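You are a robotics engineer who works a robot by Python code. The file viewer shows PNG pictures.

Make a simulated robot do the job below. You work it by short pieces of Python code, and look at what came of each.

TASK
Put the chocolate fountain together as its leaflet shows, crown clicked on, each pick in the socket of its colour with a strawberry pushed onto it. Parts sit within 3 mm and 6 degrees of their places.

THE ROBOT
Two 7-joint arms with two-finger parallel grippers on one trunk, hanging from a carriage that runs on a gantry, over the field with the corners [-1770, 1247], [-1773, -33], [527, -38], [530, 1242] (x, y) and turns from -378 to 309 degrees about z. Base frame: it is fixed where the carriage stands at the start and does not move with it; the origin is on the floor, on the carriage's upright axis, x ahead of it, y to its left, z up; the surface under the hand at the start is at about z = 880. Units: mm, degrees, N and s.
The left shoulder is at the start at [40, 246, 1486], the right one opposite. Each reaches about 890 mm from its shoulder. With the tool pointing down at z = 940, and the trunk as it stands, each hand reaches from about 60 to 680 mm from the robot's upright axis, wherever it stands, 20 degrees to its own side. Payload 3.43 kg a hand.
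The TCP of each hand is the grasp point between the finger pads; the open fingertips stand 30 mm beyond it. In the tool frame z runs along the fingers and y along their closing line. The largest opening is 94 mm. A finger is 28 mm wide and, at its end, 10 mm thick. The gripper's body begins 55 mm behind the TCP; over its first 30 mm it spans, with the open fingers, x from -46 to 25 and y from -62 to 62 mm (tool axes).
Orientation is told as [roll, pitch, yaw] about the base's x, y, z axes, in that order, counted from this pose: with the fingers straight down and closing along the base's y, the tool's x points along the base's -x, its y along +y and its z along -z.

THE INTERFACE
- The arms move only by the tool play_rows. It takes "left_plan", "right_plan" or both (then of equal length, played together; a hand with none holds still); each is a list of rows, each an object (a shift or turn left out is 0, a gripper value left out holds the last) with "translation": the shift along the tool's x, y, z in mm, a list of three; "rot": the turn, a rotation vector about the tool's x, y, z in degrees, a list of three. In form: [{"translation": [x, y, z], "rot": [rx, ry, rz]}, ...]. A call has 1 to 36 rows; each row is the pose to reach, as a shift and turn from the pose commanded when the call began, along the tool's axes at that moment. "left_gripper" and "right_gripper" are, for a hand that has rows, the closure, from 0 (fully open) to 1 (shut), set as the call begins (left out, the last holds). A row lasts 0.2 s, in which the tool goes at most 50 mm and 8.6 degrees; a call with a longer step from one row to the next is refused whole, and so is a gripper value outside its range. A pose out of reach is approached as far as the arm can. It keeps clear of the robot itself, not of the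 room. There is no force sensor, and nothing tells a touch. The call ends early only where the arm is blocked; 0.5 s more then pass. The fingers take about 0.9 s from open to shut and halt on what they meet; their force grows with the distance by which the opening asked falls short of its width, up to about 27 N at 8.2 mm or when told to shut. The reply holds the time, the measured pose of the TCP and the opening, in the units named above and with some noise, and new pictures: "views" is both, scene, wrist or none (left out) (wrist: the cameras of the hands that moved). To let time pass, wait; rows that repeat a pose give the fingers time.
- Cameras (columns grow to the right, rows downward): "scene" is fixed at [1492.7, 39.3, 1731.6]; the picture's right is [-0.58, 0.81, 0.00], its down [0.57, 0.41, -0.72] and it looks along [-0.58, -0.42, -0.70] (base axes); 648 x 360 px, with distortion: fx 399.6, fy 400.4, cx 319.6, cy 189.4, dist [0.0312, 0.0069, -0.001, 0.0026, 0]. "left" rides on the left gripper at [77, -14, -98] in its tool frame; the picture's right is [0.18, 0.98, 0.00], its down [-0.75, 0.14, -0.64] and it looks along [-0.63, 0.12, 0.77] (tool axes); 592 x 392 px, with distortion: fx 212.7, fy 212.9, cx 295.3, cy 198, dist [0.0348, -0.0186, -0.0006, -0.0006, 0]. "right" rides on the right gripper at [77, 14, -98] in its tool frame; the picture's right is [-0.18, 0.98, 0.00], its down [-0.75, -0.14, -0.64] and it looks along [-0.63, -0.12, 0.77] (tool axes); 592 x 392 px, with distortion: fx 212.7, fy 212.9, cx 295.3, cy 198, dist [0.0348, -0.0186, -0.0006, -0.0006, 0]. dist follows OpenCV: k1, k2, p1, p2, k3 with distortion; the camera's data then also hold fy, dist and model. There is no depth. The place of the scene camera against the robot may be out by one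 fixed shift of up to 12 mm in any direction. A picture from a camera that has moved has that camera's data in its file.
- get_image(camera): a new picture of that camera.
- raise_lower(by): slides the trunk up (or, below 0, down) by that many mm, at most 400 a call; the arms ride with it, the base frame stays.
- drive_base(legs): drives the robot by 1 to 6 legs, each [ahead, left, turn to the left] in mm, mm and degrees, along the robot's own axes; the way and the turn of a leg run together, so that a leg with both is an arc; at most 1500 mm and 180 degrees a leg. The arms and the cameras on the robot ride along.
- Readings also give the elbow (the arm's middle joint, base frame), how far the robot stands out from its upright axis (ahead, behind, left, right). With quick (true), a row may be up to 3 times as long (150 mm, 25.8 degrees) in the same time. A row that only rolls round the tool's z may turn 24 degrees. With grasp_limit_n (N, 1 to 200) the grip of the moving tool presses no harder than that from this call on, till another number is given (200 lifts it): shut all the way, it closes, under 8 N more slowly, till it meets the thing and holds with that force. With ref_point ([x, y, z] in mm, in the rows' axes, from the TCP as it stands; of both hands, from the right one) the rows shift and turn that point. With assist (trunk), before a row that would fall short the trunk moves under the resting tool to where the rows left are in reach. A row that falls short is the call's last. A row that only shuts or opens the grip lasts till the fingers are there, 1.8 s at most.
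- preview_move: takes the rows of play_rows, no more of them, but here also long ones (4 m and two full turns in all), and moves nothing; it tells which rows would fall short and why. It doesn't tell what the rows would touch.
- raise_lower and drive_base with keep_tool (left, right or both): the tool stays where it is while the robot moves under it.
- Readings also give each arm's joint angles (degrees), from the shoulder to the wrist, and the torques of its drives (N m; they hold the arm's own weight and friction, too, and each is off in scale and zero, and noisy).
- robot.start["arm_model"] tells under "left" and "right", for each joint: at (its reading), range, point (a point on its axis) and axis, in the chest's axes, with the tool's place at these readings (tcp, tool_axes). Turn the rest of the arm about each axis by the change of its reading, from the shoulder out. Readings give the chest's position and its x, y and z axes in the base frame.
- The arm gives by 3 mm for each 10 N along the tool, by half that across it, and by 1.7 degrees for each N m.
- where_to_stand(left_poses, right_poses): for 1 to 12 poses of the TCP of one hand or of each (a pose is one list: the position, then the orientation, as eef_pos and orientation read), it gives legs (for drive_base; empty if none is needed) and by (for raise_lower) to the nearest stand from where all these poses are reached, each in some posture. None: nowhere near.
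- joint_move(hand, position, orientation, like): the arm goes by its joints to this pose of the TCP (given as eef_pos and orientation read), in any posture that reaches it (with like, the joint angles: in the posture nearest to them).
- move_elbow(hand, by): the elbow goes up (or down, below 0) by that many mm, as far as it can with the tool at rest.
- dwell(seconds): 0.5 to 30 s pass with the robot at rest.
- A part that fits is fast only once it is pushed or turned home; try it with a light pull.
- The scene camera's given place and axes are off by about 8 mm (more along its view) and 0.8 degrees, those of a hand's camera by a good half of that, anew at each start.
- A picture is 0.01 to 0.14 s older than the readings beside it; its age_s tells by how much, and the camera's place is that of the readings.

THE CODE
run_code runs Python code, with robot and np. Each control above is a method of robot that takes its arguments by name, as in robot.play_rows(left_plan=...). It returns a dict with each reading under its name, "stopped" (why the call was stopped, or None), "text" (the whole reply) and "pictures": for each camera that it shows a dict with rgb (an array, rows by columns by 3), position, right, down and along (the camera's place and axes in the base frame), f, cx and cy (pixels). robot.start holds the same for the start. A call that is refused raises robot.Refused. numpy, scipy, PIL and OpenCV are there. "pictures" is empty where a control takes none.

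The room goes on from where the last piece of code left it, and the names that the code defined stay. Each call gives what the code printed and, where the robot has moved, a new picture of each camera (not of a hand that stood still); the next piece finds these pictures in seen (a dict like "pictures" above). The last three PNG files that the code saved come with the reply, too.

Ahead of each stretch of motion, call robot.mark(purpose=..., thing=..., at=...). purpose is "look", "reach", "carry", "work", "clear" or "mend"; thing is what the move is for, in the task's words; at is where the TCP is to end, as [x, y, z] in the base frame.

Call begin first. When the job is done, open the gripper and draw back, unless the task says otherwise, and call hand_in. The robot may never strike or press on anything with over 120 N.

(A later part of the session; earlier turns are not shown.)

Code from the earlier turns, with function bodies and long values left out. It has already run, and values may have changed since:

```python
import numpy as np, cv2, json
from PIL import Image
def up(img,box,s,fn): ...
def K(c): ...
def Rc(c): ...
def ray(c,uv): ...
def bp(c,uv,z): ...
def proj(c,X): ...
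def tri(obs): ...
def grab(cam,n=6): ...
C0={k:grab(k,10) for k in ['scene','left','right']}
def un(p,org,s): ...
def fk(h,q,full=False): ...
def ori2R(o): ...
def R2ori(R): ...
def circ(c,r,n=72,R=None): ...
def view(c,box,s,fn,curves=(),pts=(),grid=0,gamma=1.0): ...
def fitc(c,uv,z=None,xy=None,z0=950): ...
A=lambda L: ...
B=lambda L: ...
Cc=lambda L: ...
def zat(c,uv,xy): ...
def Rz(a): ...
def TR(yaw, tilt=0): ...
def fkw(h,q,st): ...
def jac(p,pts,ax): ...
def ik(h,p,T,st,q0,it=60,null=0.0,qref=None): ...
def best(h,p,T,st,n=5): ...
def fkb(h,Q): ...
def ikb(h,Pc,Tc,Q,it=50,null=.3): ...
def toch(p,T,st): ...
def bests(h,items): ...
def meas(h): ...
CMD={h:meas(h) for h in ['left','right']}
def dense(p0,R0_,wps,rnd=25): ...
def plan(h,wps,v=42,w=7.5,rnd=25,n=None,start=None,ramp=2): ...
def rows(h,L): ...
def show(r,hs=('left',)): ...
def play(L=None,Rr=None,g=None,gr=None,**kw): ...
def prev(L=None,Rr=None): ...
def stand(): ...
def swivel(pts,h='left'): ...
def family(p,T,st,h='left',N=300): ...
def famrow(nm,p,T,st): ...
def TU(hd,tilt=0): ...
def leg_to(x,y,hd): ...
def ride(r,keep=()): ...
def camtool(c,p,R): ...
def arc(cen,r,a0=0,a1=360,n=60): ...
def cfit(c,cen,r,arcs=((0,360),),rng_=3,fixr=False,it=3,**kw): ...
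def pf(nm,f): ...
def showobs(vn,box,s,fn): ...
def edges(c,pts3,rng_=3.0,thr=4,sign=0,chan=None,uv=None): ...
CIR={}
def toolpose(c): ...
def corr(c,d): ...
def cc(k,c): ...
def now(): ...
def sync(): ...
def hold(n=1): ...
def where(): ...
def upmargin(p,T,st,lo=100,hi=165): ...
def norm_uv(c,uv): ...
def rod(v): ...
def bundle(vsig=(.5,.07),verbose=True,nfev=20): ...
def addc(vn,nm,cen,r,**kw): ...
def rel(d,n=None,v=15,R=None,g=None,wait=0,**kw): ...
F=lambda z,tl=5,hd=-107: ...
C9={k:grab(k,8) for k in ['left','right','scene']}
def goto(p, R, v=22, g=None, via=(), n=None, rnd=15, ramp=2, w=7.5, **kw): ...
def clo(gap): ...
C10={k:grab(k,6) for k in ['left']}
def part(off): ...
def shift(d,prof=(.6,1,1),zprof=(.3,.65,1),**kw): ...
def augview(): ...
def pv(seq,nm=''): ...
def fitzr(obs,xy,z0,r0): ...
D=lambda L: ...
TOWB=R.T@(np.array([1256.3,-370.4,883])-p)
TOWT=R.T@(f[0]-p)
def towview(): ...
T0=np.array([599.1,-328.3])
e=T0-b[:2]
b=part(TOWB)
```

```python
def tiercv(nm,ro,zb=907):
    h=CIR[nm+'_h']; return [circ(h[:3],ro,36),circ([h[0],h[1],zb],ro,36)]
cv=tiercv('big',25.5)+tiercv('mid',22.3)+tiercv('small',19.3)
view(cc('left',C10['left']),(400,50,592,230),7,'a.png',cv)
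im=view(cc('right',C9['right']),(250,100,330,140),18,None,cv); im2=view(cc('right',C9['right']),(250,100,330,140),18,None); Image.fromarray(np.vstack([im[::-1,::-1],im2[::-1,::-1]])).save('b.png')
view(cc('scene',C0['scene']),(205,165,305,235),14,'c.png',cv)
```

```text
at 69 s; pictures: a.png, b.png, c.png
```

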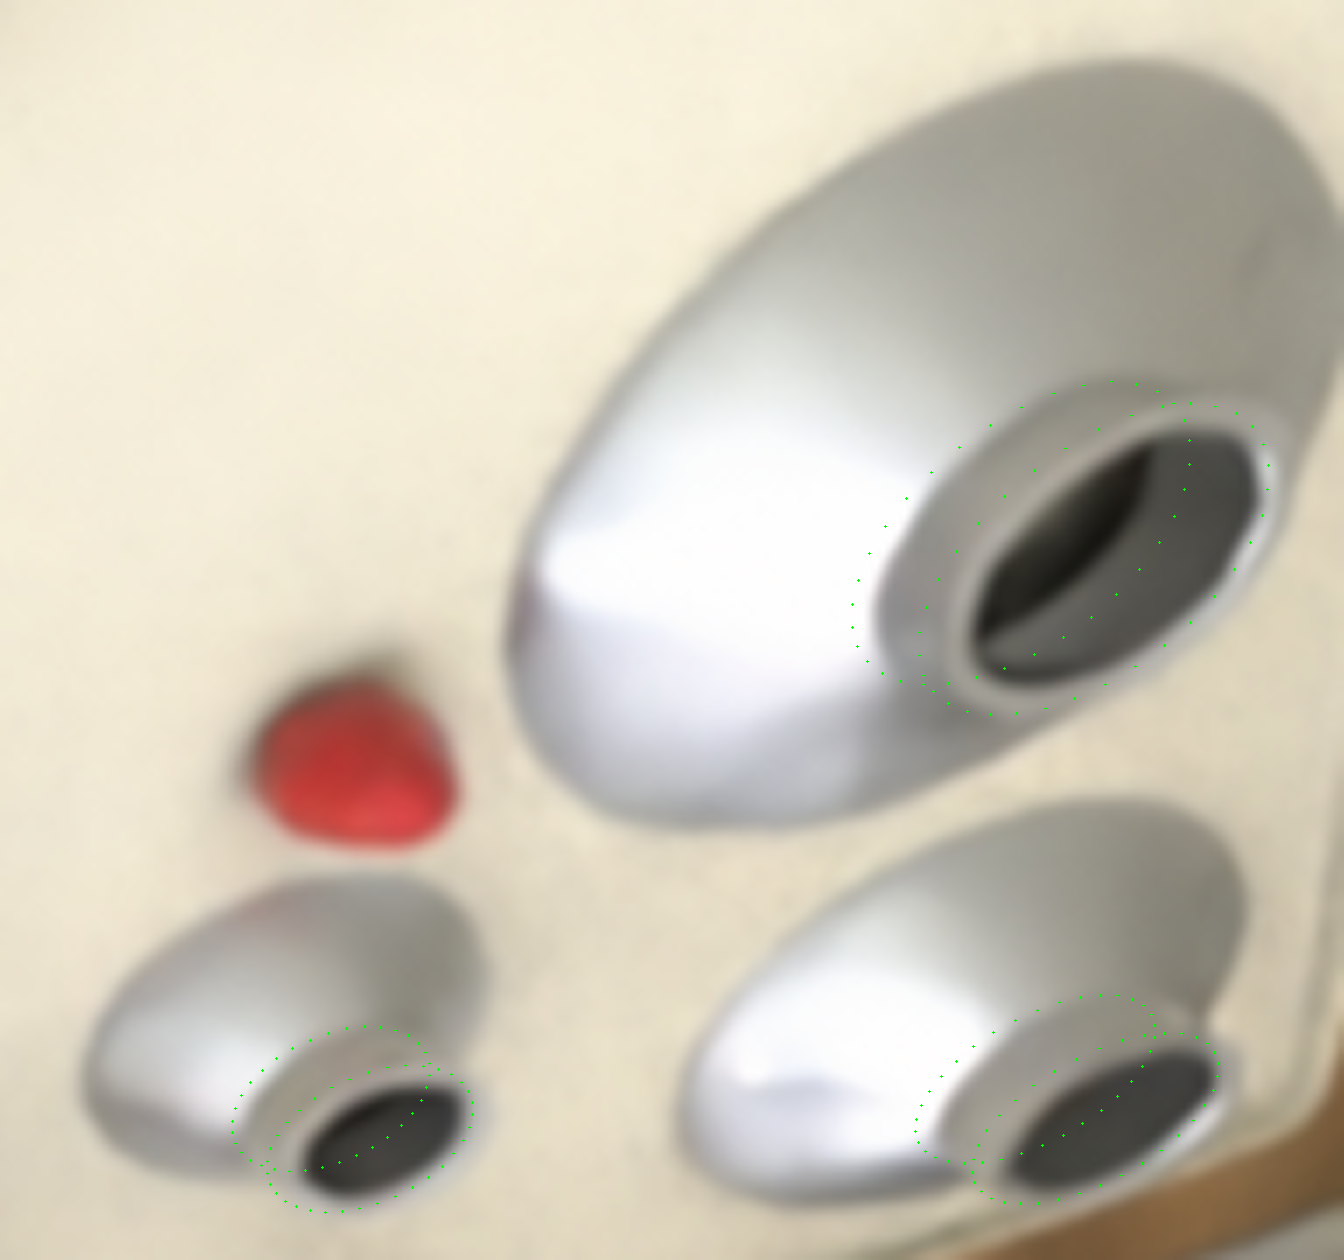

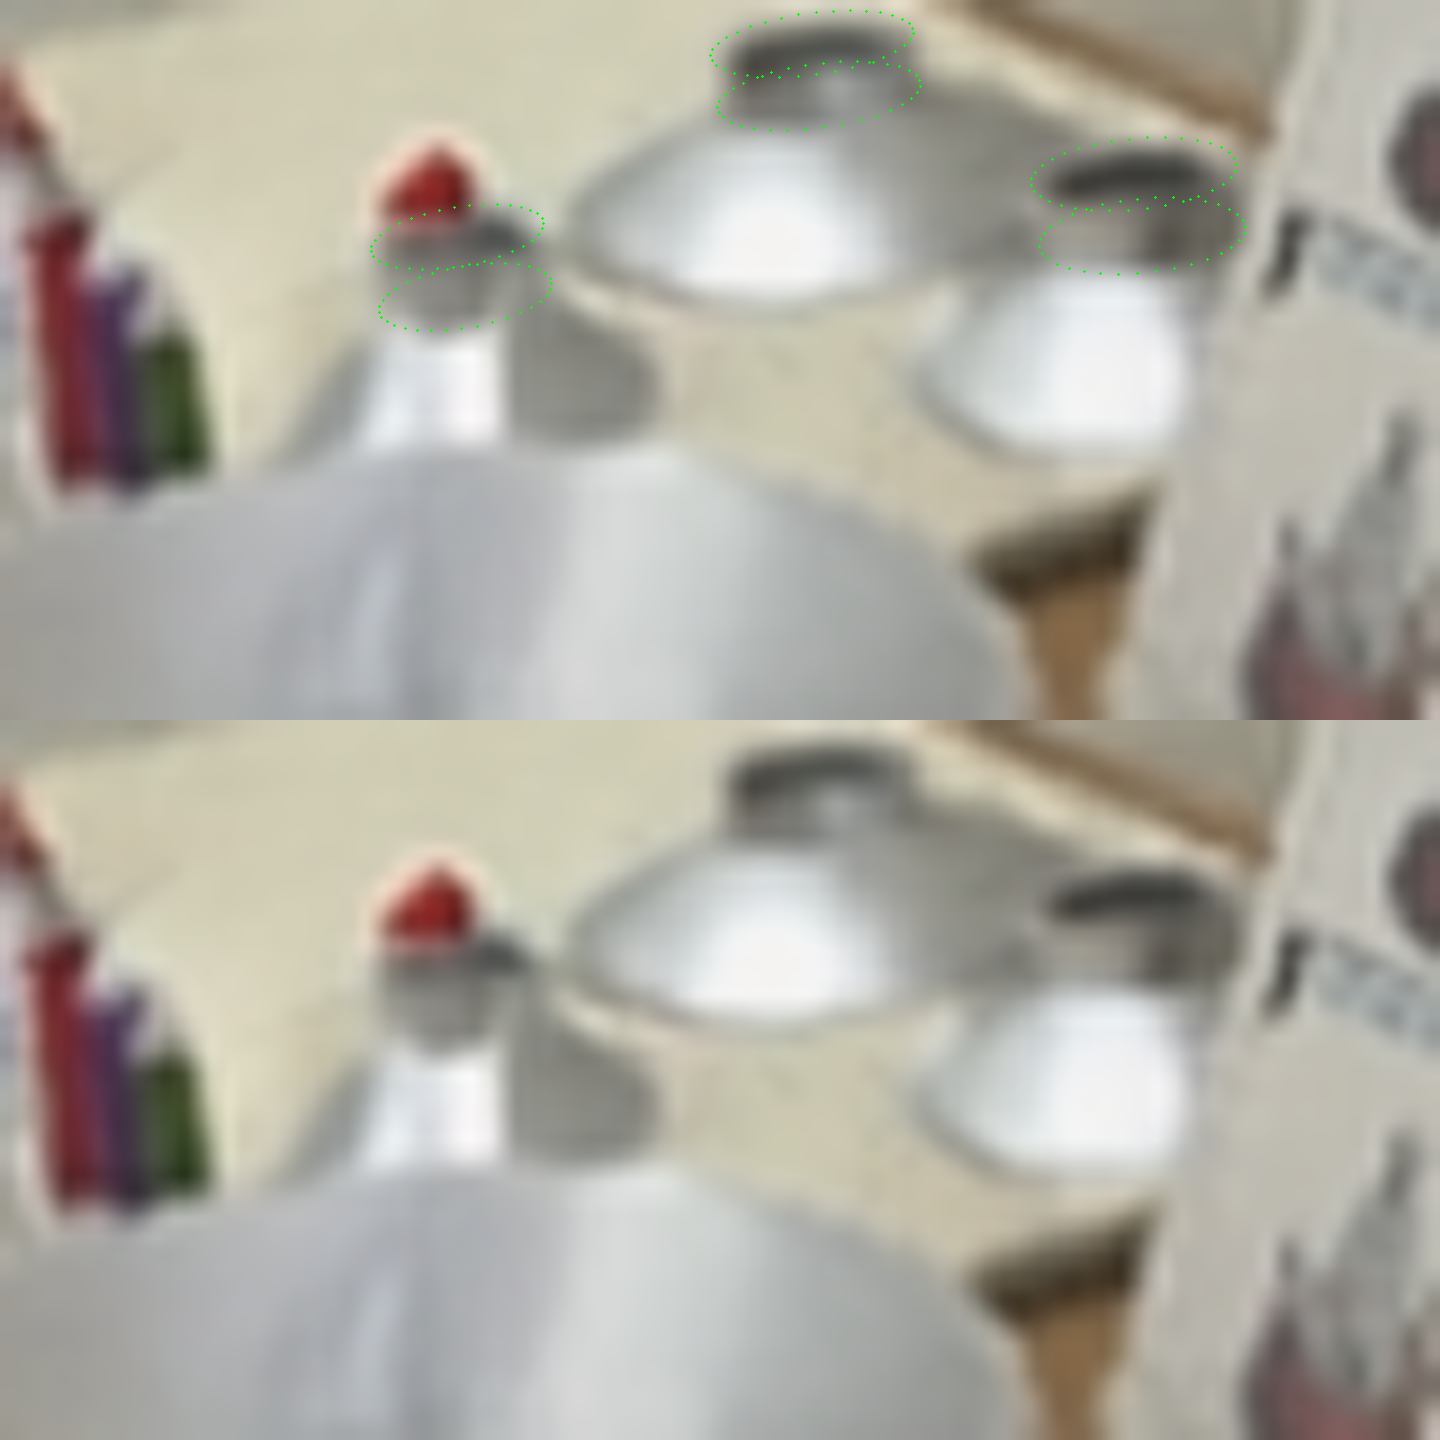

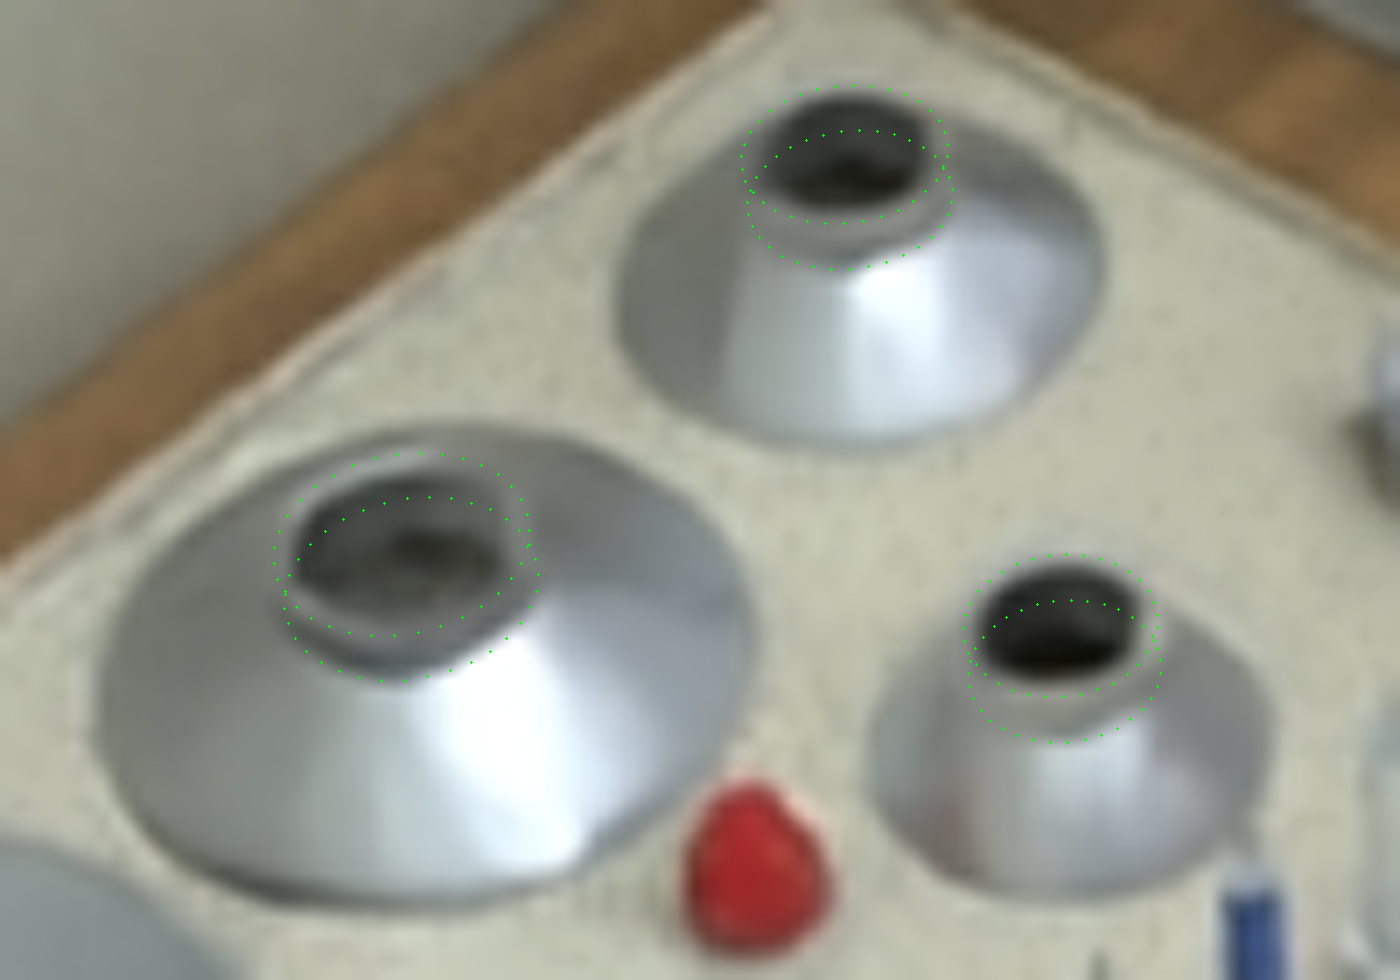

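```python
CORN=np.array([-14,0,30.])
def tiergrasp(nm,hd,tl=52,zc=909.5):
    R=TU(hd,tl); h=CIR[nm+'_h']; return np.array([h[0],h[1],zc])+Rz(hd)@[.5,0,0]-R@CORN,R
pg,Rg=tiergrasp('big',-52); print(pg)
robot.mark(purpose='clear',thing='tower of the chocolate fountain',at=[599,-328,1230])
r=rel([0,0,4],n=1,g=clo(70),wait=2); where()
C17={k:grab(k,8) for k in ['left','right','scene']}
f=pf('top',cfit(cc('left',C17['left']),(599.5,-329,1167.5),11.4,sign=1,rng_=4))
robot.mark(purpose='reach',thing='big tier of the chocolate fountain',at=pg.round().tolist())
p0,Q=now()
r=goto(pg+[-10,13,225],Rg,via=[(p0+[0,0,75],Q),((760,-420,1230),TU(-85,25))],v=40,rnd=45)
```

```text
[ 991.94662808 -602.94357874  939.00199481]
t 69.9 stopped None stand [520.6, 78.8, -102.8] 1603.0
  left [601.0, -327.6, 1160.7] [-0.2, 5.1, 73.3] gap 69.5 q [89.0, 33.7, -124.9, 115.2, -56.1, -20.0, -16.6] elbow [844.2, -342.6, 1576.9] 
    tq [24.31, -2.47, 5.74, 2.88, 0.36, -0.06, 0.55] meas-cmd [-0.1 -0.1 -0.9]
  tool [ 601.04 -327.55 1160.33] [-0.05  5.04 73.26] vs cmd [-0.08 -0.   -1.32]
top [ 599.65 -329.94 1167.5 ] r 12.35 n 54 res 0.31
t 73.7 stopped None stand [520.6, 78.8, -102.8] 1605.1
  left [982.0, -590.6, 1164.3] [0.2, 52.1, 128.0] gap 69.5 q [76.9, 61.6, -121.3, 79.5, -24.5, -47.3, -28.5] elbow [987.0, -254.5, 1547.6] 
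    tq [22.45, 1.07, 5.01, 0.4, 1.38, -0.69, 0.37] meas-cmd [-0.  -0.7 -1. ]
  tool [ 981.05 -589.73 1165.72] [  0.37  52.08 128.15] err [-0.89  0.21  1.71] ang [-0.2   0.13 -0.13]
at 74 s; pictures: scene, left
```

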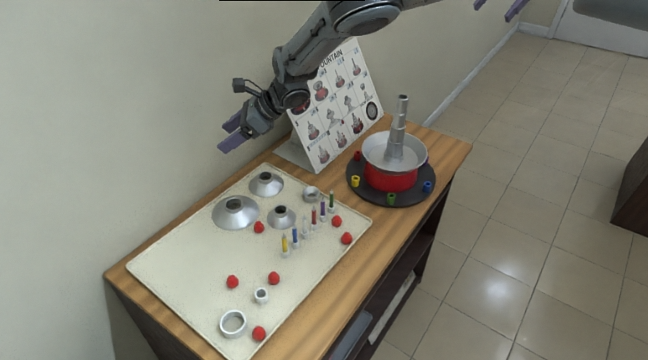

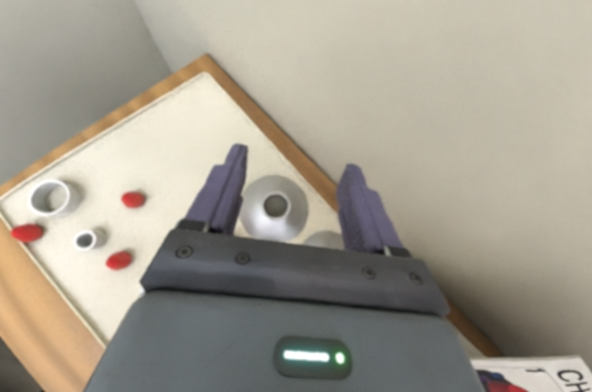

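```python
C18={k:grab(k,8) for k in ['right','scene']}
r=robot.raise_lower(by=-175); ride(r); sync(); where()
C19=grab('left',8); c=cc('left',C19)
f=pf('hole',cfit(c,CIR['big_h'][:3],21.6,sign=1,rng_=4)); f2=pf('rim',cfit(c,CIR['big_b'][:3],68.3,rng_=3,thr=3,chan=(.8,.4,-1.0),arcs=((-110,10),),fixr=True))
view(c,(200,110,390,250),7,'a.png',tiercv('big',25)+[circ(CIR['big_h'][:3],21.6)])
```

```text
t 76.4 stopped None stand [520.6, 78.8, -102.8] 1429.4
  left [981.8, -590.7, 990.4] [0.2, 52.1, 128.0] gap 69.5 q [77.3, 61.8, -121.4, 79.7, -24.8, -47.4, -28.4] elbow [989.3, -255.1, 1374.9] 
    tq [21.84, -0.17, 5.07, 0.2, 1.51, -0.45, 0.43] meas-cmd [0. 0. 0.]
  tool [ 980.4  -589.07  990.88] [  0.23  52.06 128.1 ] vs cmd [0. 0. 0.]
hole [1001.88 -613.96  920.07] r 21.70 n 72 res 0.19
rim [1001.74 -613.81  883.06] r 68.30 n 21 res 0.23
at 76 s; pictures: scene, right, left, a.png
```

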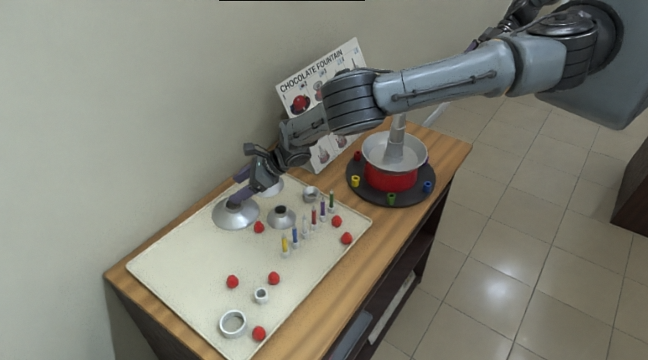

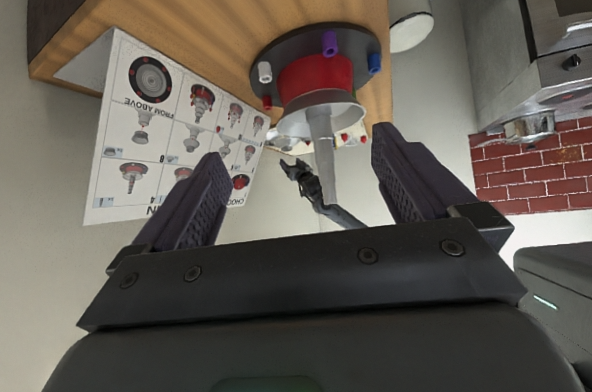

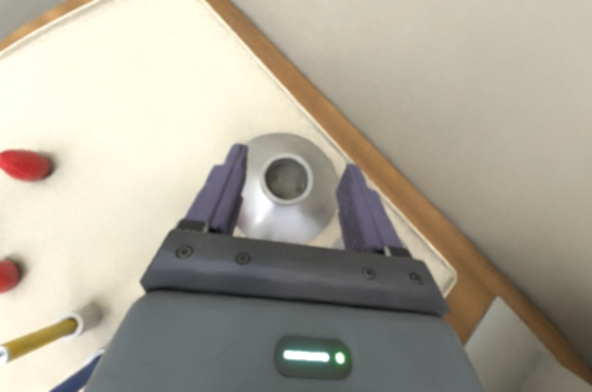

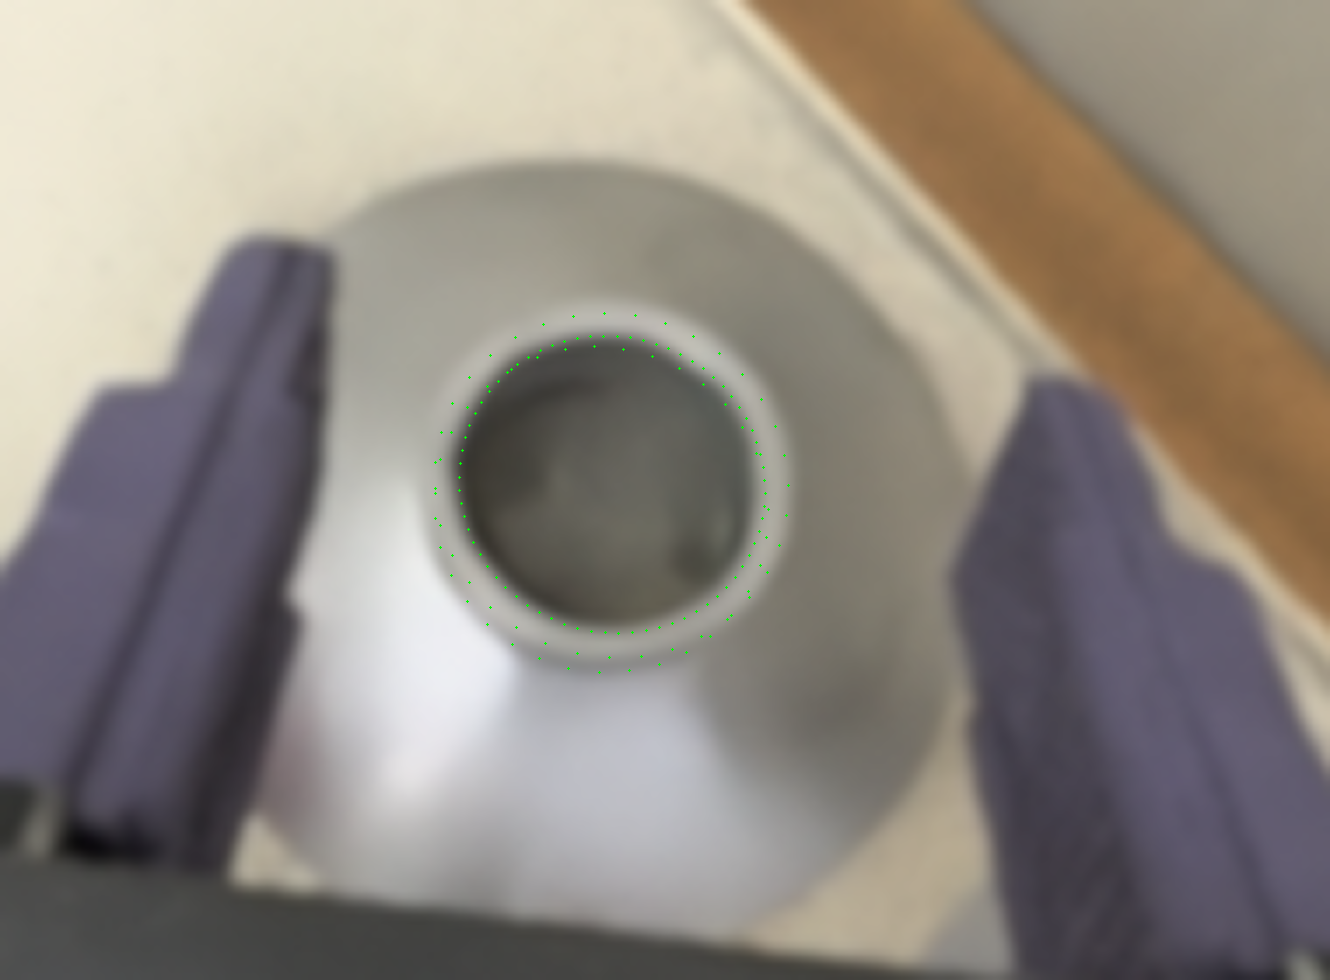

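```python
CIR['big_h'][:2]=[1001.6,-614.1]
pg,Rg=tiergrasp('big',-52)
r=goto(pg,Rg,via=[(pg+[0,0,22],Rg)],v=20); p,R=now(); print('corner',(p+R@CORN).round(2))
```

```text
t 77.8 stopped None stand [520.6, 78.8, -102.8] 1429.4
  left [993.7, -603.4, 938.7] [0.2, 52.1, 128.0] gap 69.5 q [69.7, 54.8, -122.1, 66.8, -18.5, -41.9, -28.0] elbow [961.8, -270.1, 1337.8] 
    tq [23.91, 1.93, 4.05, -0.55, 1.32, -0.63, 0.43] meas-cmd [ 1.  -0.7 -0.3]
  tool [ 993.62 -602.05  938.52] [  0.4   52.08 128.19] err [ 0.96  0.61 -0.48] ang [-0.21  0.15 -0.12]
corner [1002.76 -614.02  909.04]
at 78 s; pictures: scene, left
```

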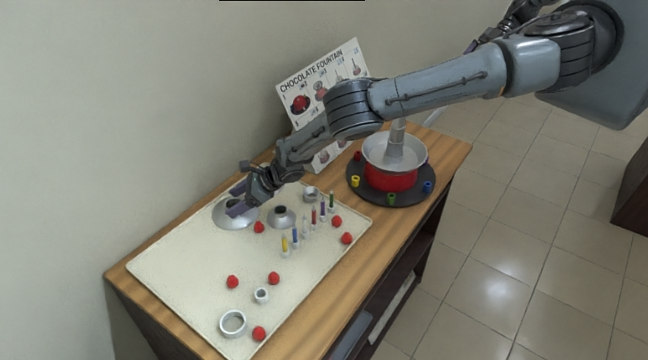

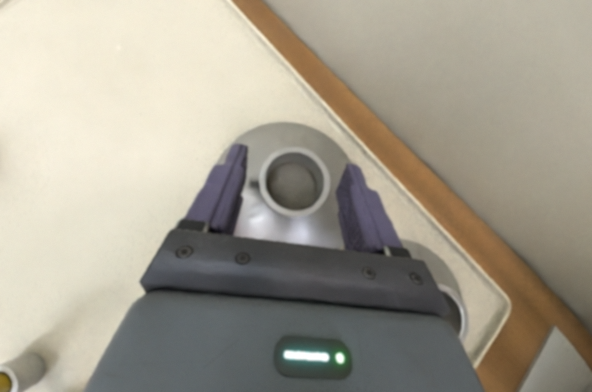

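```python
r=play(hold(),g=1.0); p,R=where()
C20=grab('left',8); c=cc('left',C20)
f=pf('hole',cfit(c,CIR['big_h'][:3],21.6,sign=1,rng_=4)); f2=pf('rim',cfit(c,CIR['big_b'][:3],68.3,rng_=3,thr=3,chan=(.8,.4,-1.0),arcs=((-90,-15),),fixr=True))
view(c,(210,110,380,250),7,'a.png',[circ(f[0],f[1]),circ(f2[0],68.3)])
TH=R.T@(f[0]-p); TUP=R.T@[0,0,1]; print(TH)
```

```text
t 79.0 stopped None stand [520.6, 78.8, -102.8] 1429.3
  left [993.9, -603.6, 939.2] [0.0, 52.3, 127.8] gap 50.5 q [69.8, 54.8, -122.0, 66.8, -18.6, -42.0, -28.0] elbow [960.2, -270.0, 1338.5] 
    tq [23.35, 1.26, 3.71, -1.23, 1.4, -0.52, 0.39] meas-cmd [ 1.2 -0.9  0.2]
  tool [ 993.47 -601.7   940.28] [ -0.05  52.13 127.71] vs cmd [0.81 0.96 1.28]
hole [1003.56 -614.62  920.07] r 22.02 n 71 res 0.15
rim [1003.51 -615.15  883.06] r 68.30 n 15 res 0.18
[-5.89170415 -0.0578771  25.33775373]
at 79 s; pictures: scene, left, a.png
```

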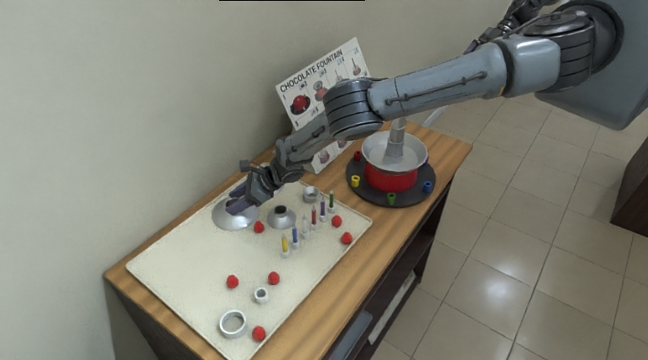

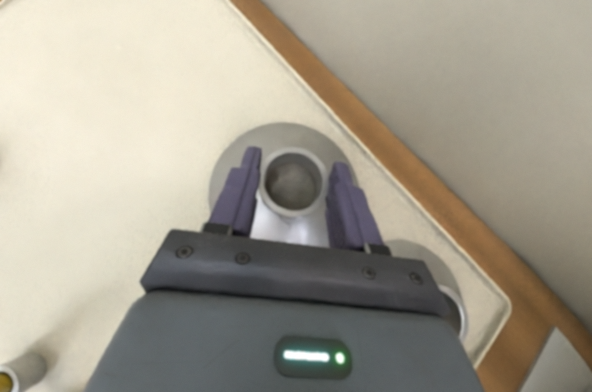

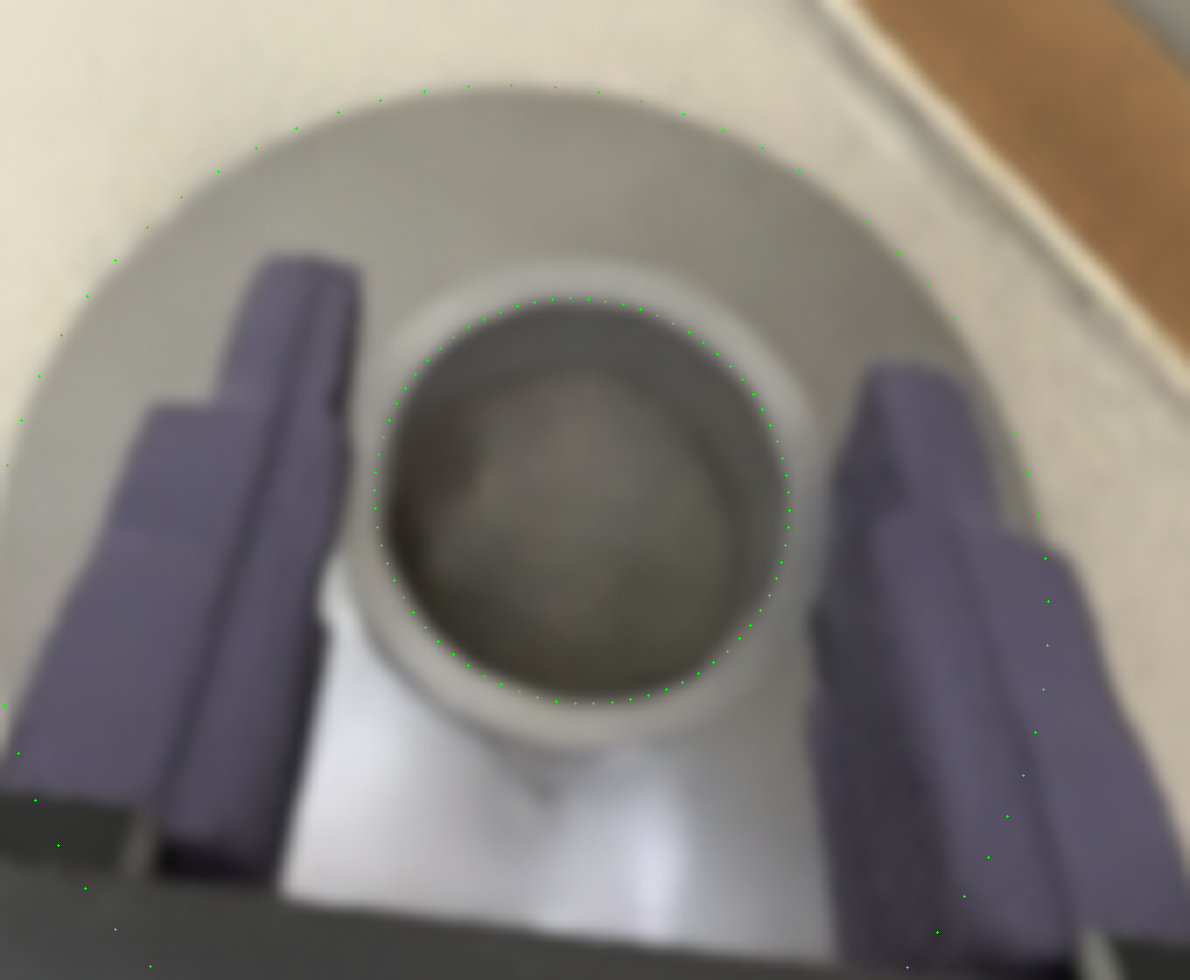

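```python
TC=np.array([599.3,-329.0])
robot.mark(purpose='carry',thing='big tier of the chocolate fountain',at=[604,-320,1062])
r=robot.raise_lower(by=180); ride(r); sync()
Rp=TU(-120,52.1); t=np.r_[TC,1167.5+37+12]-Rp@TH; print(t)
L=plan('left',[((800,-450,1245),TU(-88,52.1)),((t[0],t[1],1250),Rp),(t,Rp)],rnd=40,v=36,w=6)
r=prev(L+[(t-[0,0,k],Rp) for k in (50,100,150,180)])
if 'every row' in r['text']:
    r=play(L); where()
```

```text
t 81.7 stopped None stand [520.6, 78.8, -102.8] 1609.8
  left [993.8, -602.8, 1118.7] [0.0, 52.1, 127.8] gap 50.5 q [69.8, 54.4, -122.6, 66.4, -18.5, -41.8, -27.5] elbow [957.7, -269.7, 1519.4] 
    tq [24.26, 2.54, 4.44, -0.63, 1.32, -0.67, 0.46] meas-cmd [0. 0. 0.]
[ 607.43709274 -314.79038775 1236.7136571 ]
21 rows: every row is in reach
t 85.5 stopped None stand [520.6, 78.8, -102.8] 1609.3
  left [606.6, -317.4, 1237.5] [-0.2, 51.7, 60.1] gap 50.5 q [54.6, 60.0, -122.8, 136.3, 51.4, -53.9, -134.7] elbow [989.0, -224.5, 1485.0] 
    tq [14.64, 1.41, 3.85, 8.52, 1.99, 0.5, 0.45] meas-cmd [-0.8 -2.6  0.8]
  tool [ 605.66 -316.05 1236.58] [-0.15 51.77 59.98] vs cmd [-1.78 -1.26 -0.14]
at 86 s; pictures: scene, right, left
```

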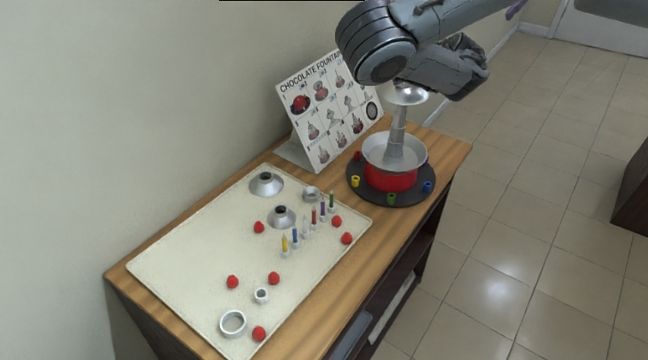

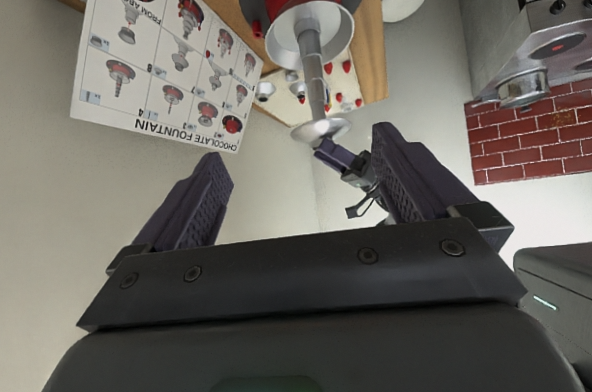

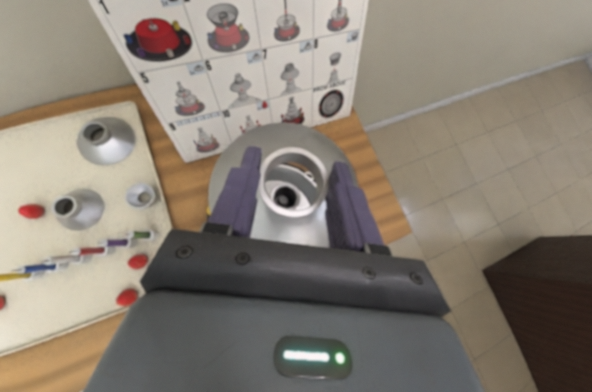

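```python
def tiermeas(TH,rh,rb,hd,zt=1167.5,fn='a.png',top=True):
    C=grab('left',8); c=cc('left',C); p,R=toolpose(C); h=p+R@TH
    f=pf('hole',cfit(c,h,rh,sign=1,rng_=3,arcs=((hd+60,hd+300),),fixr=True)); f2=pf('rim',cfit(c,h-[0,0,37],rb,rng_=3,thr=3,arcs=((hd-38,hd+38),),fixr=True))
    cv=[circ(f[0],rh),circ(f2[0],rb)]; ft=None
    if top:
        ft=pf('tower',cfit(c,np.r_[TC,zt],11.4,sign=1,rng_=4)); cv.append(circ(ft[0],ft[1])); print('hole-tower',(f[0]-ft[0]).round(2))
    print('pred',h.round(2),'rim-hole',(f2[0]-f[0]).round(2))
    view(c,(215,112,375,245),8,fn,cv); return C,f,f2,ft
C21,f,f2,ft=tiermeas(TH,22,68.3,-120)
cr_=cc('right',grab('right',8)); im=view(cr_,(275,70,375,180),10,None,[circ(f[0]-[0,0,37],68.3),circ(f[0],25)]); Image.fromarray(im[::-1,::-1].copy()).save('b.png')
```

```text
hole [ 597.71 -329.72 1216.27] r 22.00 n 46 res 0.29
rim [ 597.64 -329.71 1179.27] r 68.30 n 10 res 0.21
tower [ 599.96 -327.65 1167.5 ] r 11.31 n 50 res 0.11
hole-tower [-2.26 -2.06 48.77]
pred [ 597.63 -330.19 1216.27] rim-hole [ -0.07   0.01 -37.  ]
at 86 s; pictures: a.png, b.png
```

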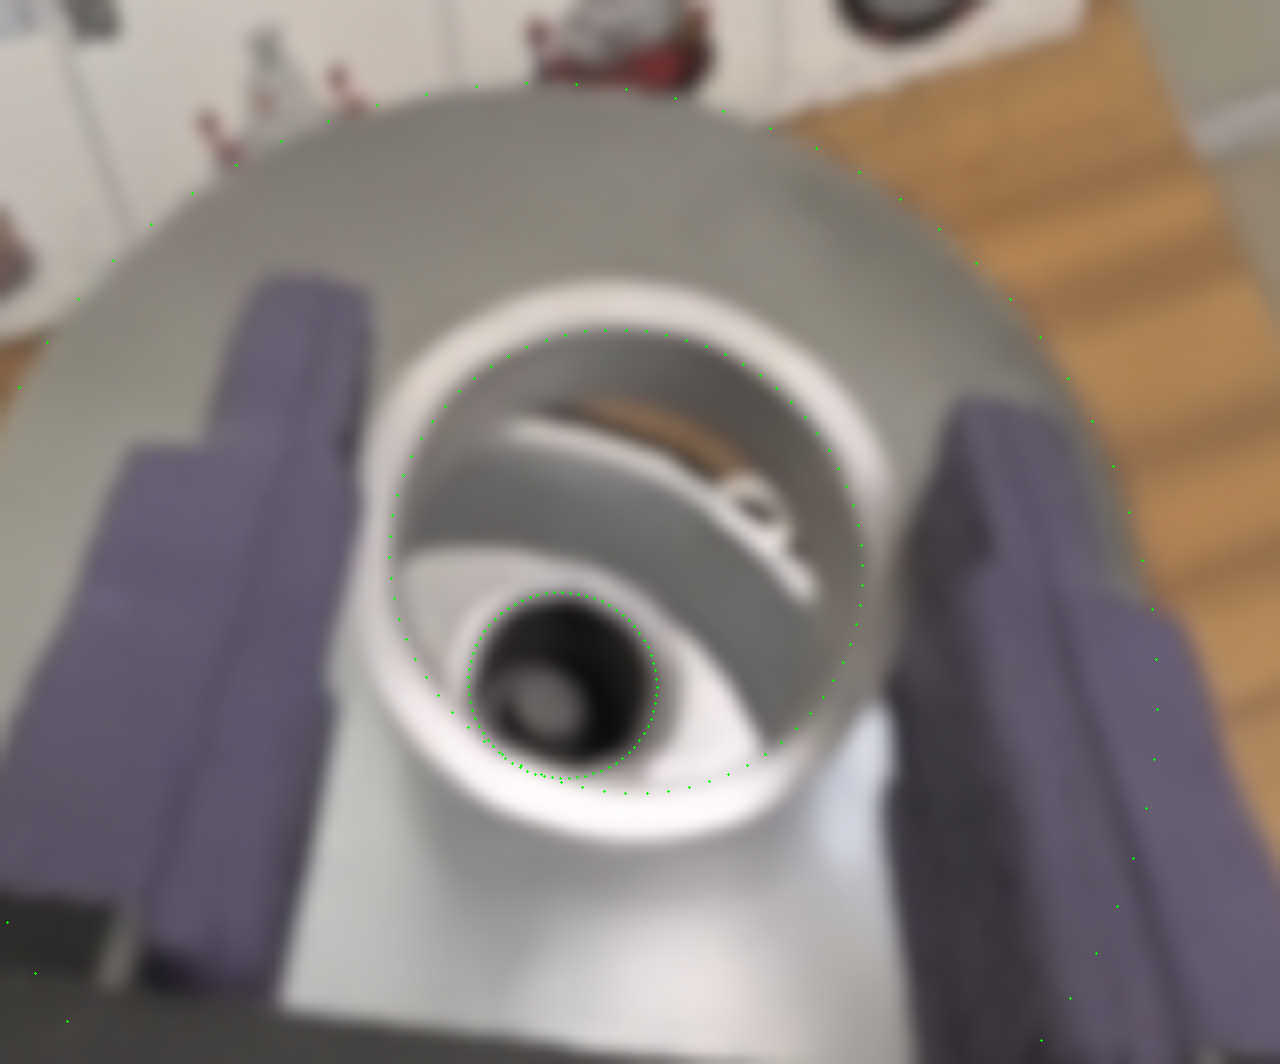

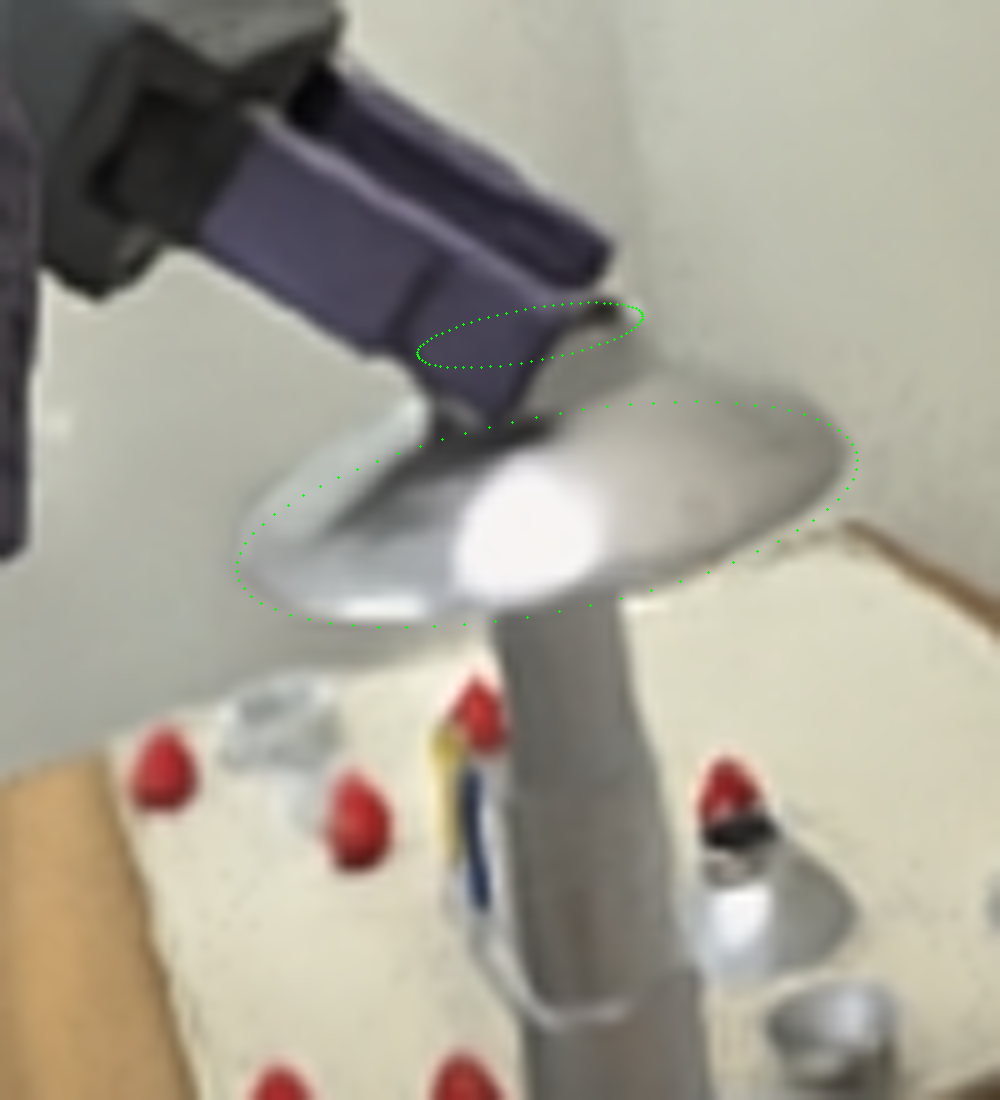

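```python
TH=toolpose(C21)[1].T@(f[0]-toolpose(C21)[0])
def descend(d,v=20,fr=.3,**kw):
    d=np.array(d,float); p0,Q=CMD['left']; L=plan('left',[(p0+[d[0],d[1],d[2]*fr],Q),(p0+d,Q)],v=v,rnd=8,ramp=2)
    return play(L,**kw)
r=descend([2.0,1.7,1102-f[0][2]]); h=part(TH); print(h.round(2))
C22=grab('left',8); c=cc('left',C22)
ft=pf('tower',cfit(c,np.r_[TC,1167.5],11.4,sign=1,rng_=6))
view(c,(200,110,380,250),7,'a.png',[circ(h,22),circ(ft[0],ft[1]),circ(np.r_[TC,1121.5],17.8)])
```

```text
t 87.6 stopped None stand [520.6, 78.8, -102.8] 1610.3
  left [609.3, -313.4, 1124.0] [-0.1, 51.7, 60.1] gap 50.5 q [43.0, 51.9, -120.9, 116.7, 52.6, -43.8, -128.9] elbow [962.9, -214.6, 1429.7] 
    tq [13.46, 1.64, 2.75, 7.03, 2.35, 0.53, 0.39] meas-cmd [-0.1 -0.3  1.6]
[ 601.89 -324.97 1104.06]
tower [ 600.43 -327.4  1167.5 ] r 11.24 n 72 res 0.05
at 88 s; pictures: scene, left, a.png
```

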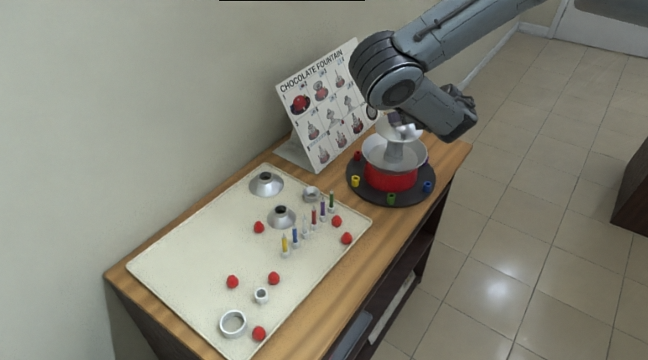

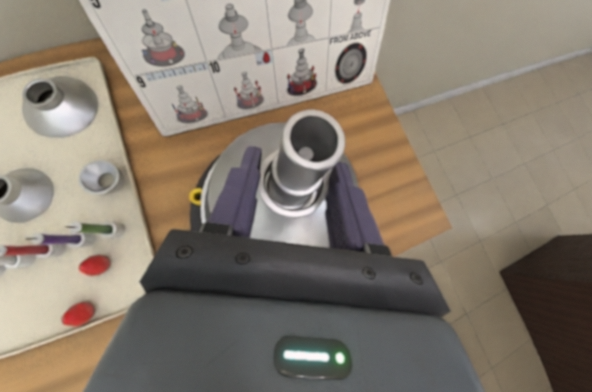

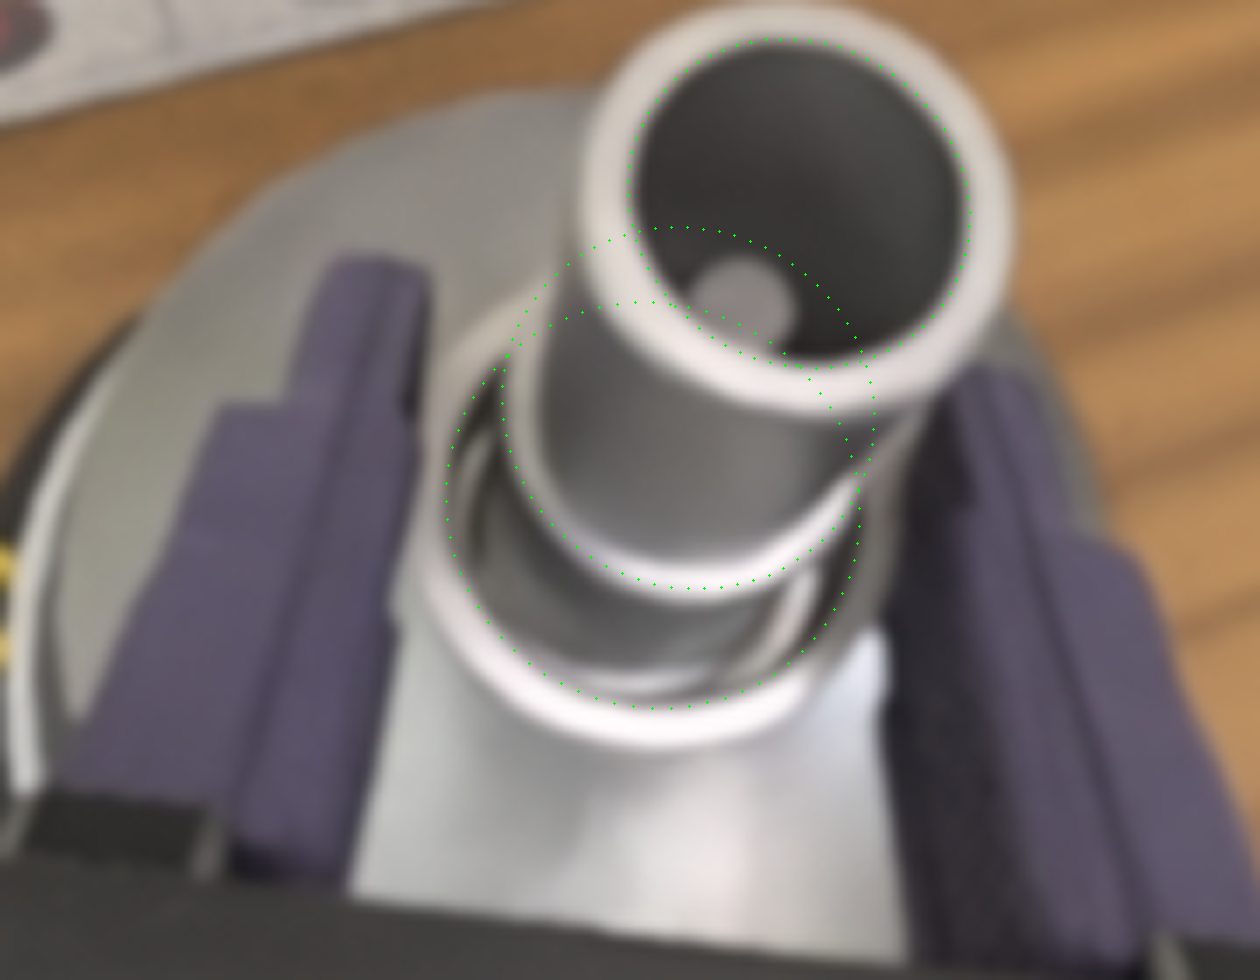

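```python
def towertop(n=3,zt=1167.5,rng_=6):
    C=grab('left',n); c=cc('left',C); p,R=toolpose(C); ft=cfit(c,np.r_[600,-328,zt],11.3,sign=1,rng_=rng_); return ft,p,R
r=shift([-1.6,-2.4,-8]); ft,p,R=towertop(); h=p+R@TH; e=ft[0][:2]-[.4,.4]-h[:2]; print(h.round(2),ft[0].round(2),'need',e.round(2))
if np.linalg.norm(e)<1.8:
    r=shift(np.r_[e*.8,-22],prof=(1,1,1,1),zprof=(.2,.45,.75,1)); h2=part(TH); print(h2.round(2))
    if h2[2]<h[2]-19.5:
        r=descend([0,0,1041-h2[2]],v=12); print(part(TH).round(2))
```

```text
t 88.6 stopped None stand [520.6, 78.8, -102.8] 1610.3
  left [607.1, -315.6, 1116.2] [-0.2, 51.7, 60.1] gap 50.5 q [42.6, 51.0, -120.6, 114.7, 51.7, -43.4, -127.5] elbow [957.9, -219.7, 1426.5] 
    tq [12.47, 1.5, 3.46, 7.19, 2.48, 0.39, 0.37] meas-cmd [-0.7 -0.1  1.8]
[ 600.33 -328.69 1096.1 ] [ 600.27 -328.15 1167.5 ] need [-0.45  0.14]
t 89.8 stopped None stand [520.6, 78.8, -102.8] 1610.3
  left [605.8, -315.6, 1093.0] [-0.2, 51.7, 60.1] gap 50.5 q [40.8, 48.8, -120.3, 110.3, 51.5, -41.9, -125.7] elbow [948.3, -214.3, 1415.9] 
    tq [13.6, 1.23, 3.48, 8.08, 2.54, 0.31, 0.34] meas-cmd [-1.7 -0.2  0.6]
[ 599.46 -327.19 1073.92]
t 91.1 stopped None stand [520.6, 78.8, -102.8] 1610.1
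  left [607.5, -317.7, 1064.5] [0.0, 52.1, 60.3] gap 50.5 q [39.6, 45.8, -121.2, 104.1, 51.4, -39.9, -122.2] elbow [935.3, -213.0, 1407.1] 
    tq [10.24, 1.37, 1.91, 4.81, 0.78, 0.02, 0.43] meas-cmd [ 0.  -2.3  5. ]
[ 598.72 -329.9  1044.59]
at 91 s; pictures: scene, left
```

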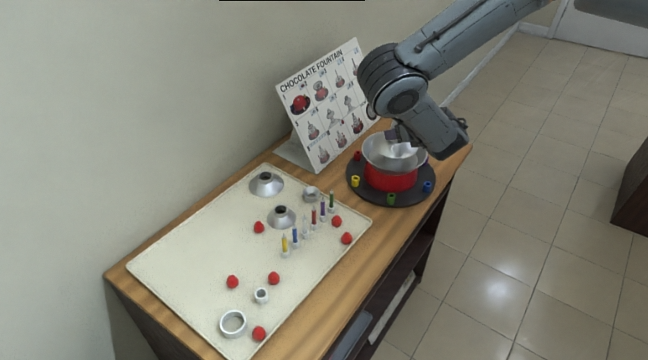

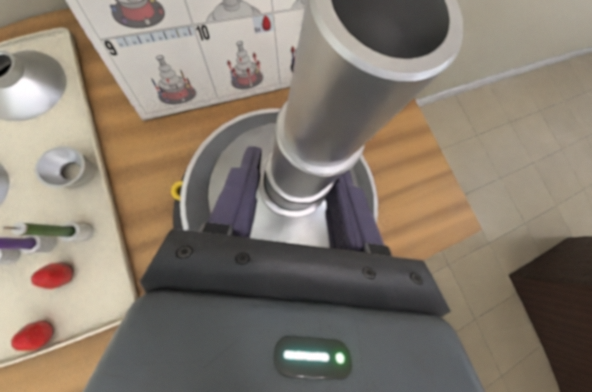

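```python
robot.mark(purpose='clear',thing='big tier of the chocolate fountain',at=[640,-260,1110])
r=rel([0,0,3.5],n=1,g=clo(66),wait=2); where()
cr_=cc('right',grab('right',8)); im=view(cr_,(265,15,365,125),10,None,[circ(np.r_[TC,1044.5-37],68.3)]); Image.fromarray(im[::-1,::-1].copy()).save('a.png')
pg,Rg=tiergrasp('mid',-78,50); print(pg)
robot.mark(purpose='reach',thing='middle tier of the chocolate fountain',at=pg.round().tolist())
p0,Q=now()
r=goto(pg+[-3,14,195],Rg,via=[(p0-Q[:,2]*75,Q),((770,-310,1150),TU(-95,50)),((850,-460,1145),Rg)],v=38,rnd=45)
```

```text
t 91.9 stopped None stand [520.6, 78.8, -102.8] 1609.8
  left [606.6, -316.9, 1064.7] [-0.4, 51.7, 60.1] gap 65.5 q [39.7, 46.1, -121.1, 104.5, 50.9, -40.3, -122.2] elbow [934.9, -213.8, 1402.7] 
    tq [12.38, 1.18, 3.01, 6.5, 2.35, 0.25, 0.47] meas-cmd [-0.9 -1.5  1.7]
  tool [ 607.5  -315.9  1063.69] [-0.28 51.64 60.08] vs cmd [ 0.02 -0.52  0.67]
[ 857.85400552 -605.58357686  939.50825049]
t 95.6 stopped None stand [520.6, 78.8, -102.8] 1611.0
  left [854.9, -592.2, 1136.5] [0.6, 50.1, 102.3] gap 65.5 q [52.5, 61.4, -94.4, 84.1, -2.5, -41.3, -69.8] elbow [993.2, -228.1, 1493.3] 
    tq [20.1, 4.21, 6.04, 2.66, 2.6, -0.32, 0.44] meas-cmd [ 0.1 -1.1  2.7]
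  tool [ 856.1  -591.56 1136.61] [  0.72  50.06 102.34] err [1.25 0.03 2.1 ] ang [-0.16  0.44 -0.22]
at 96 s; pictures: scene, left, a.png
```

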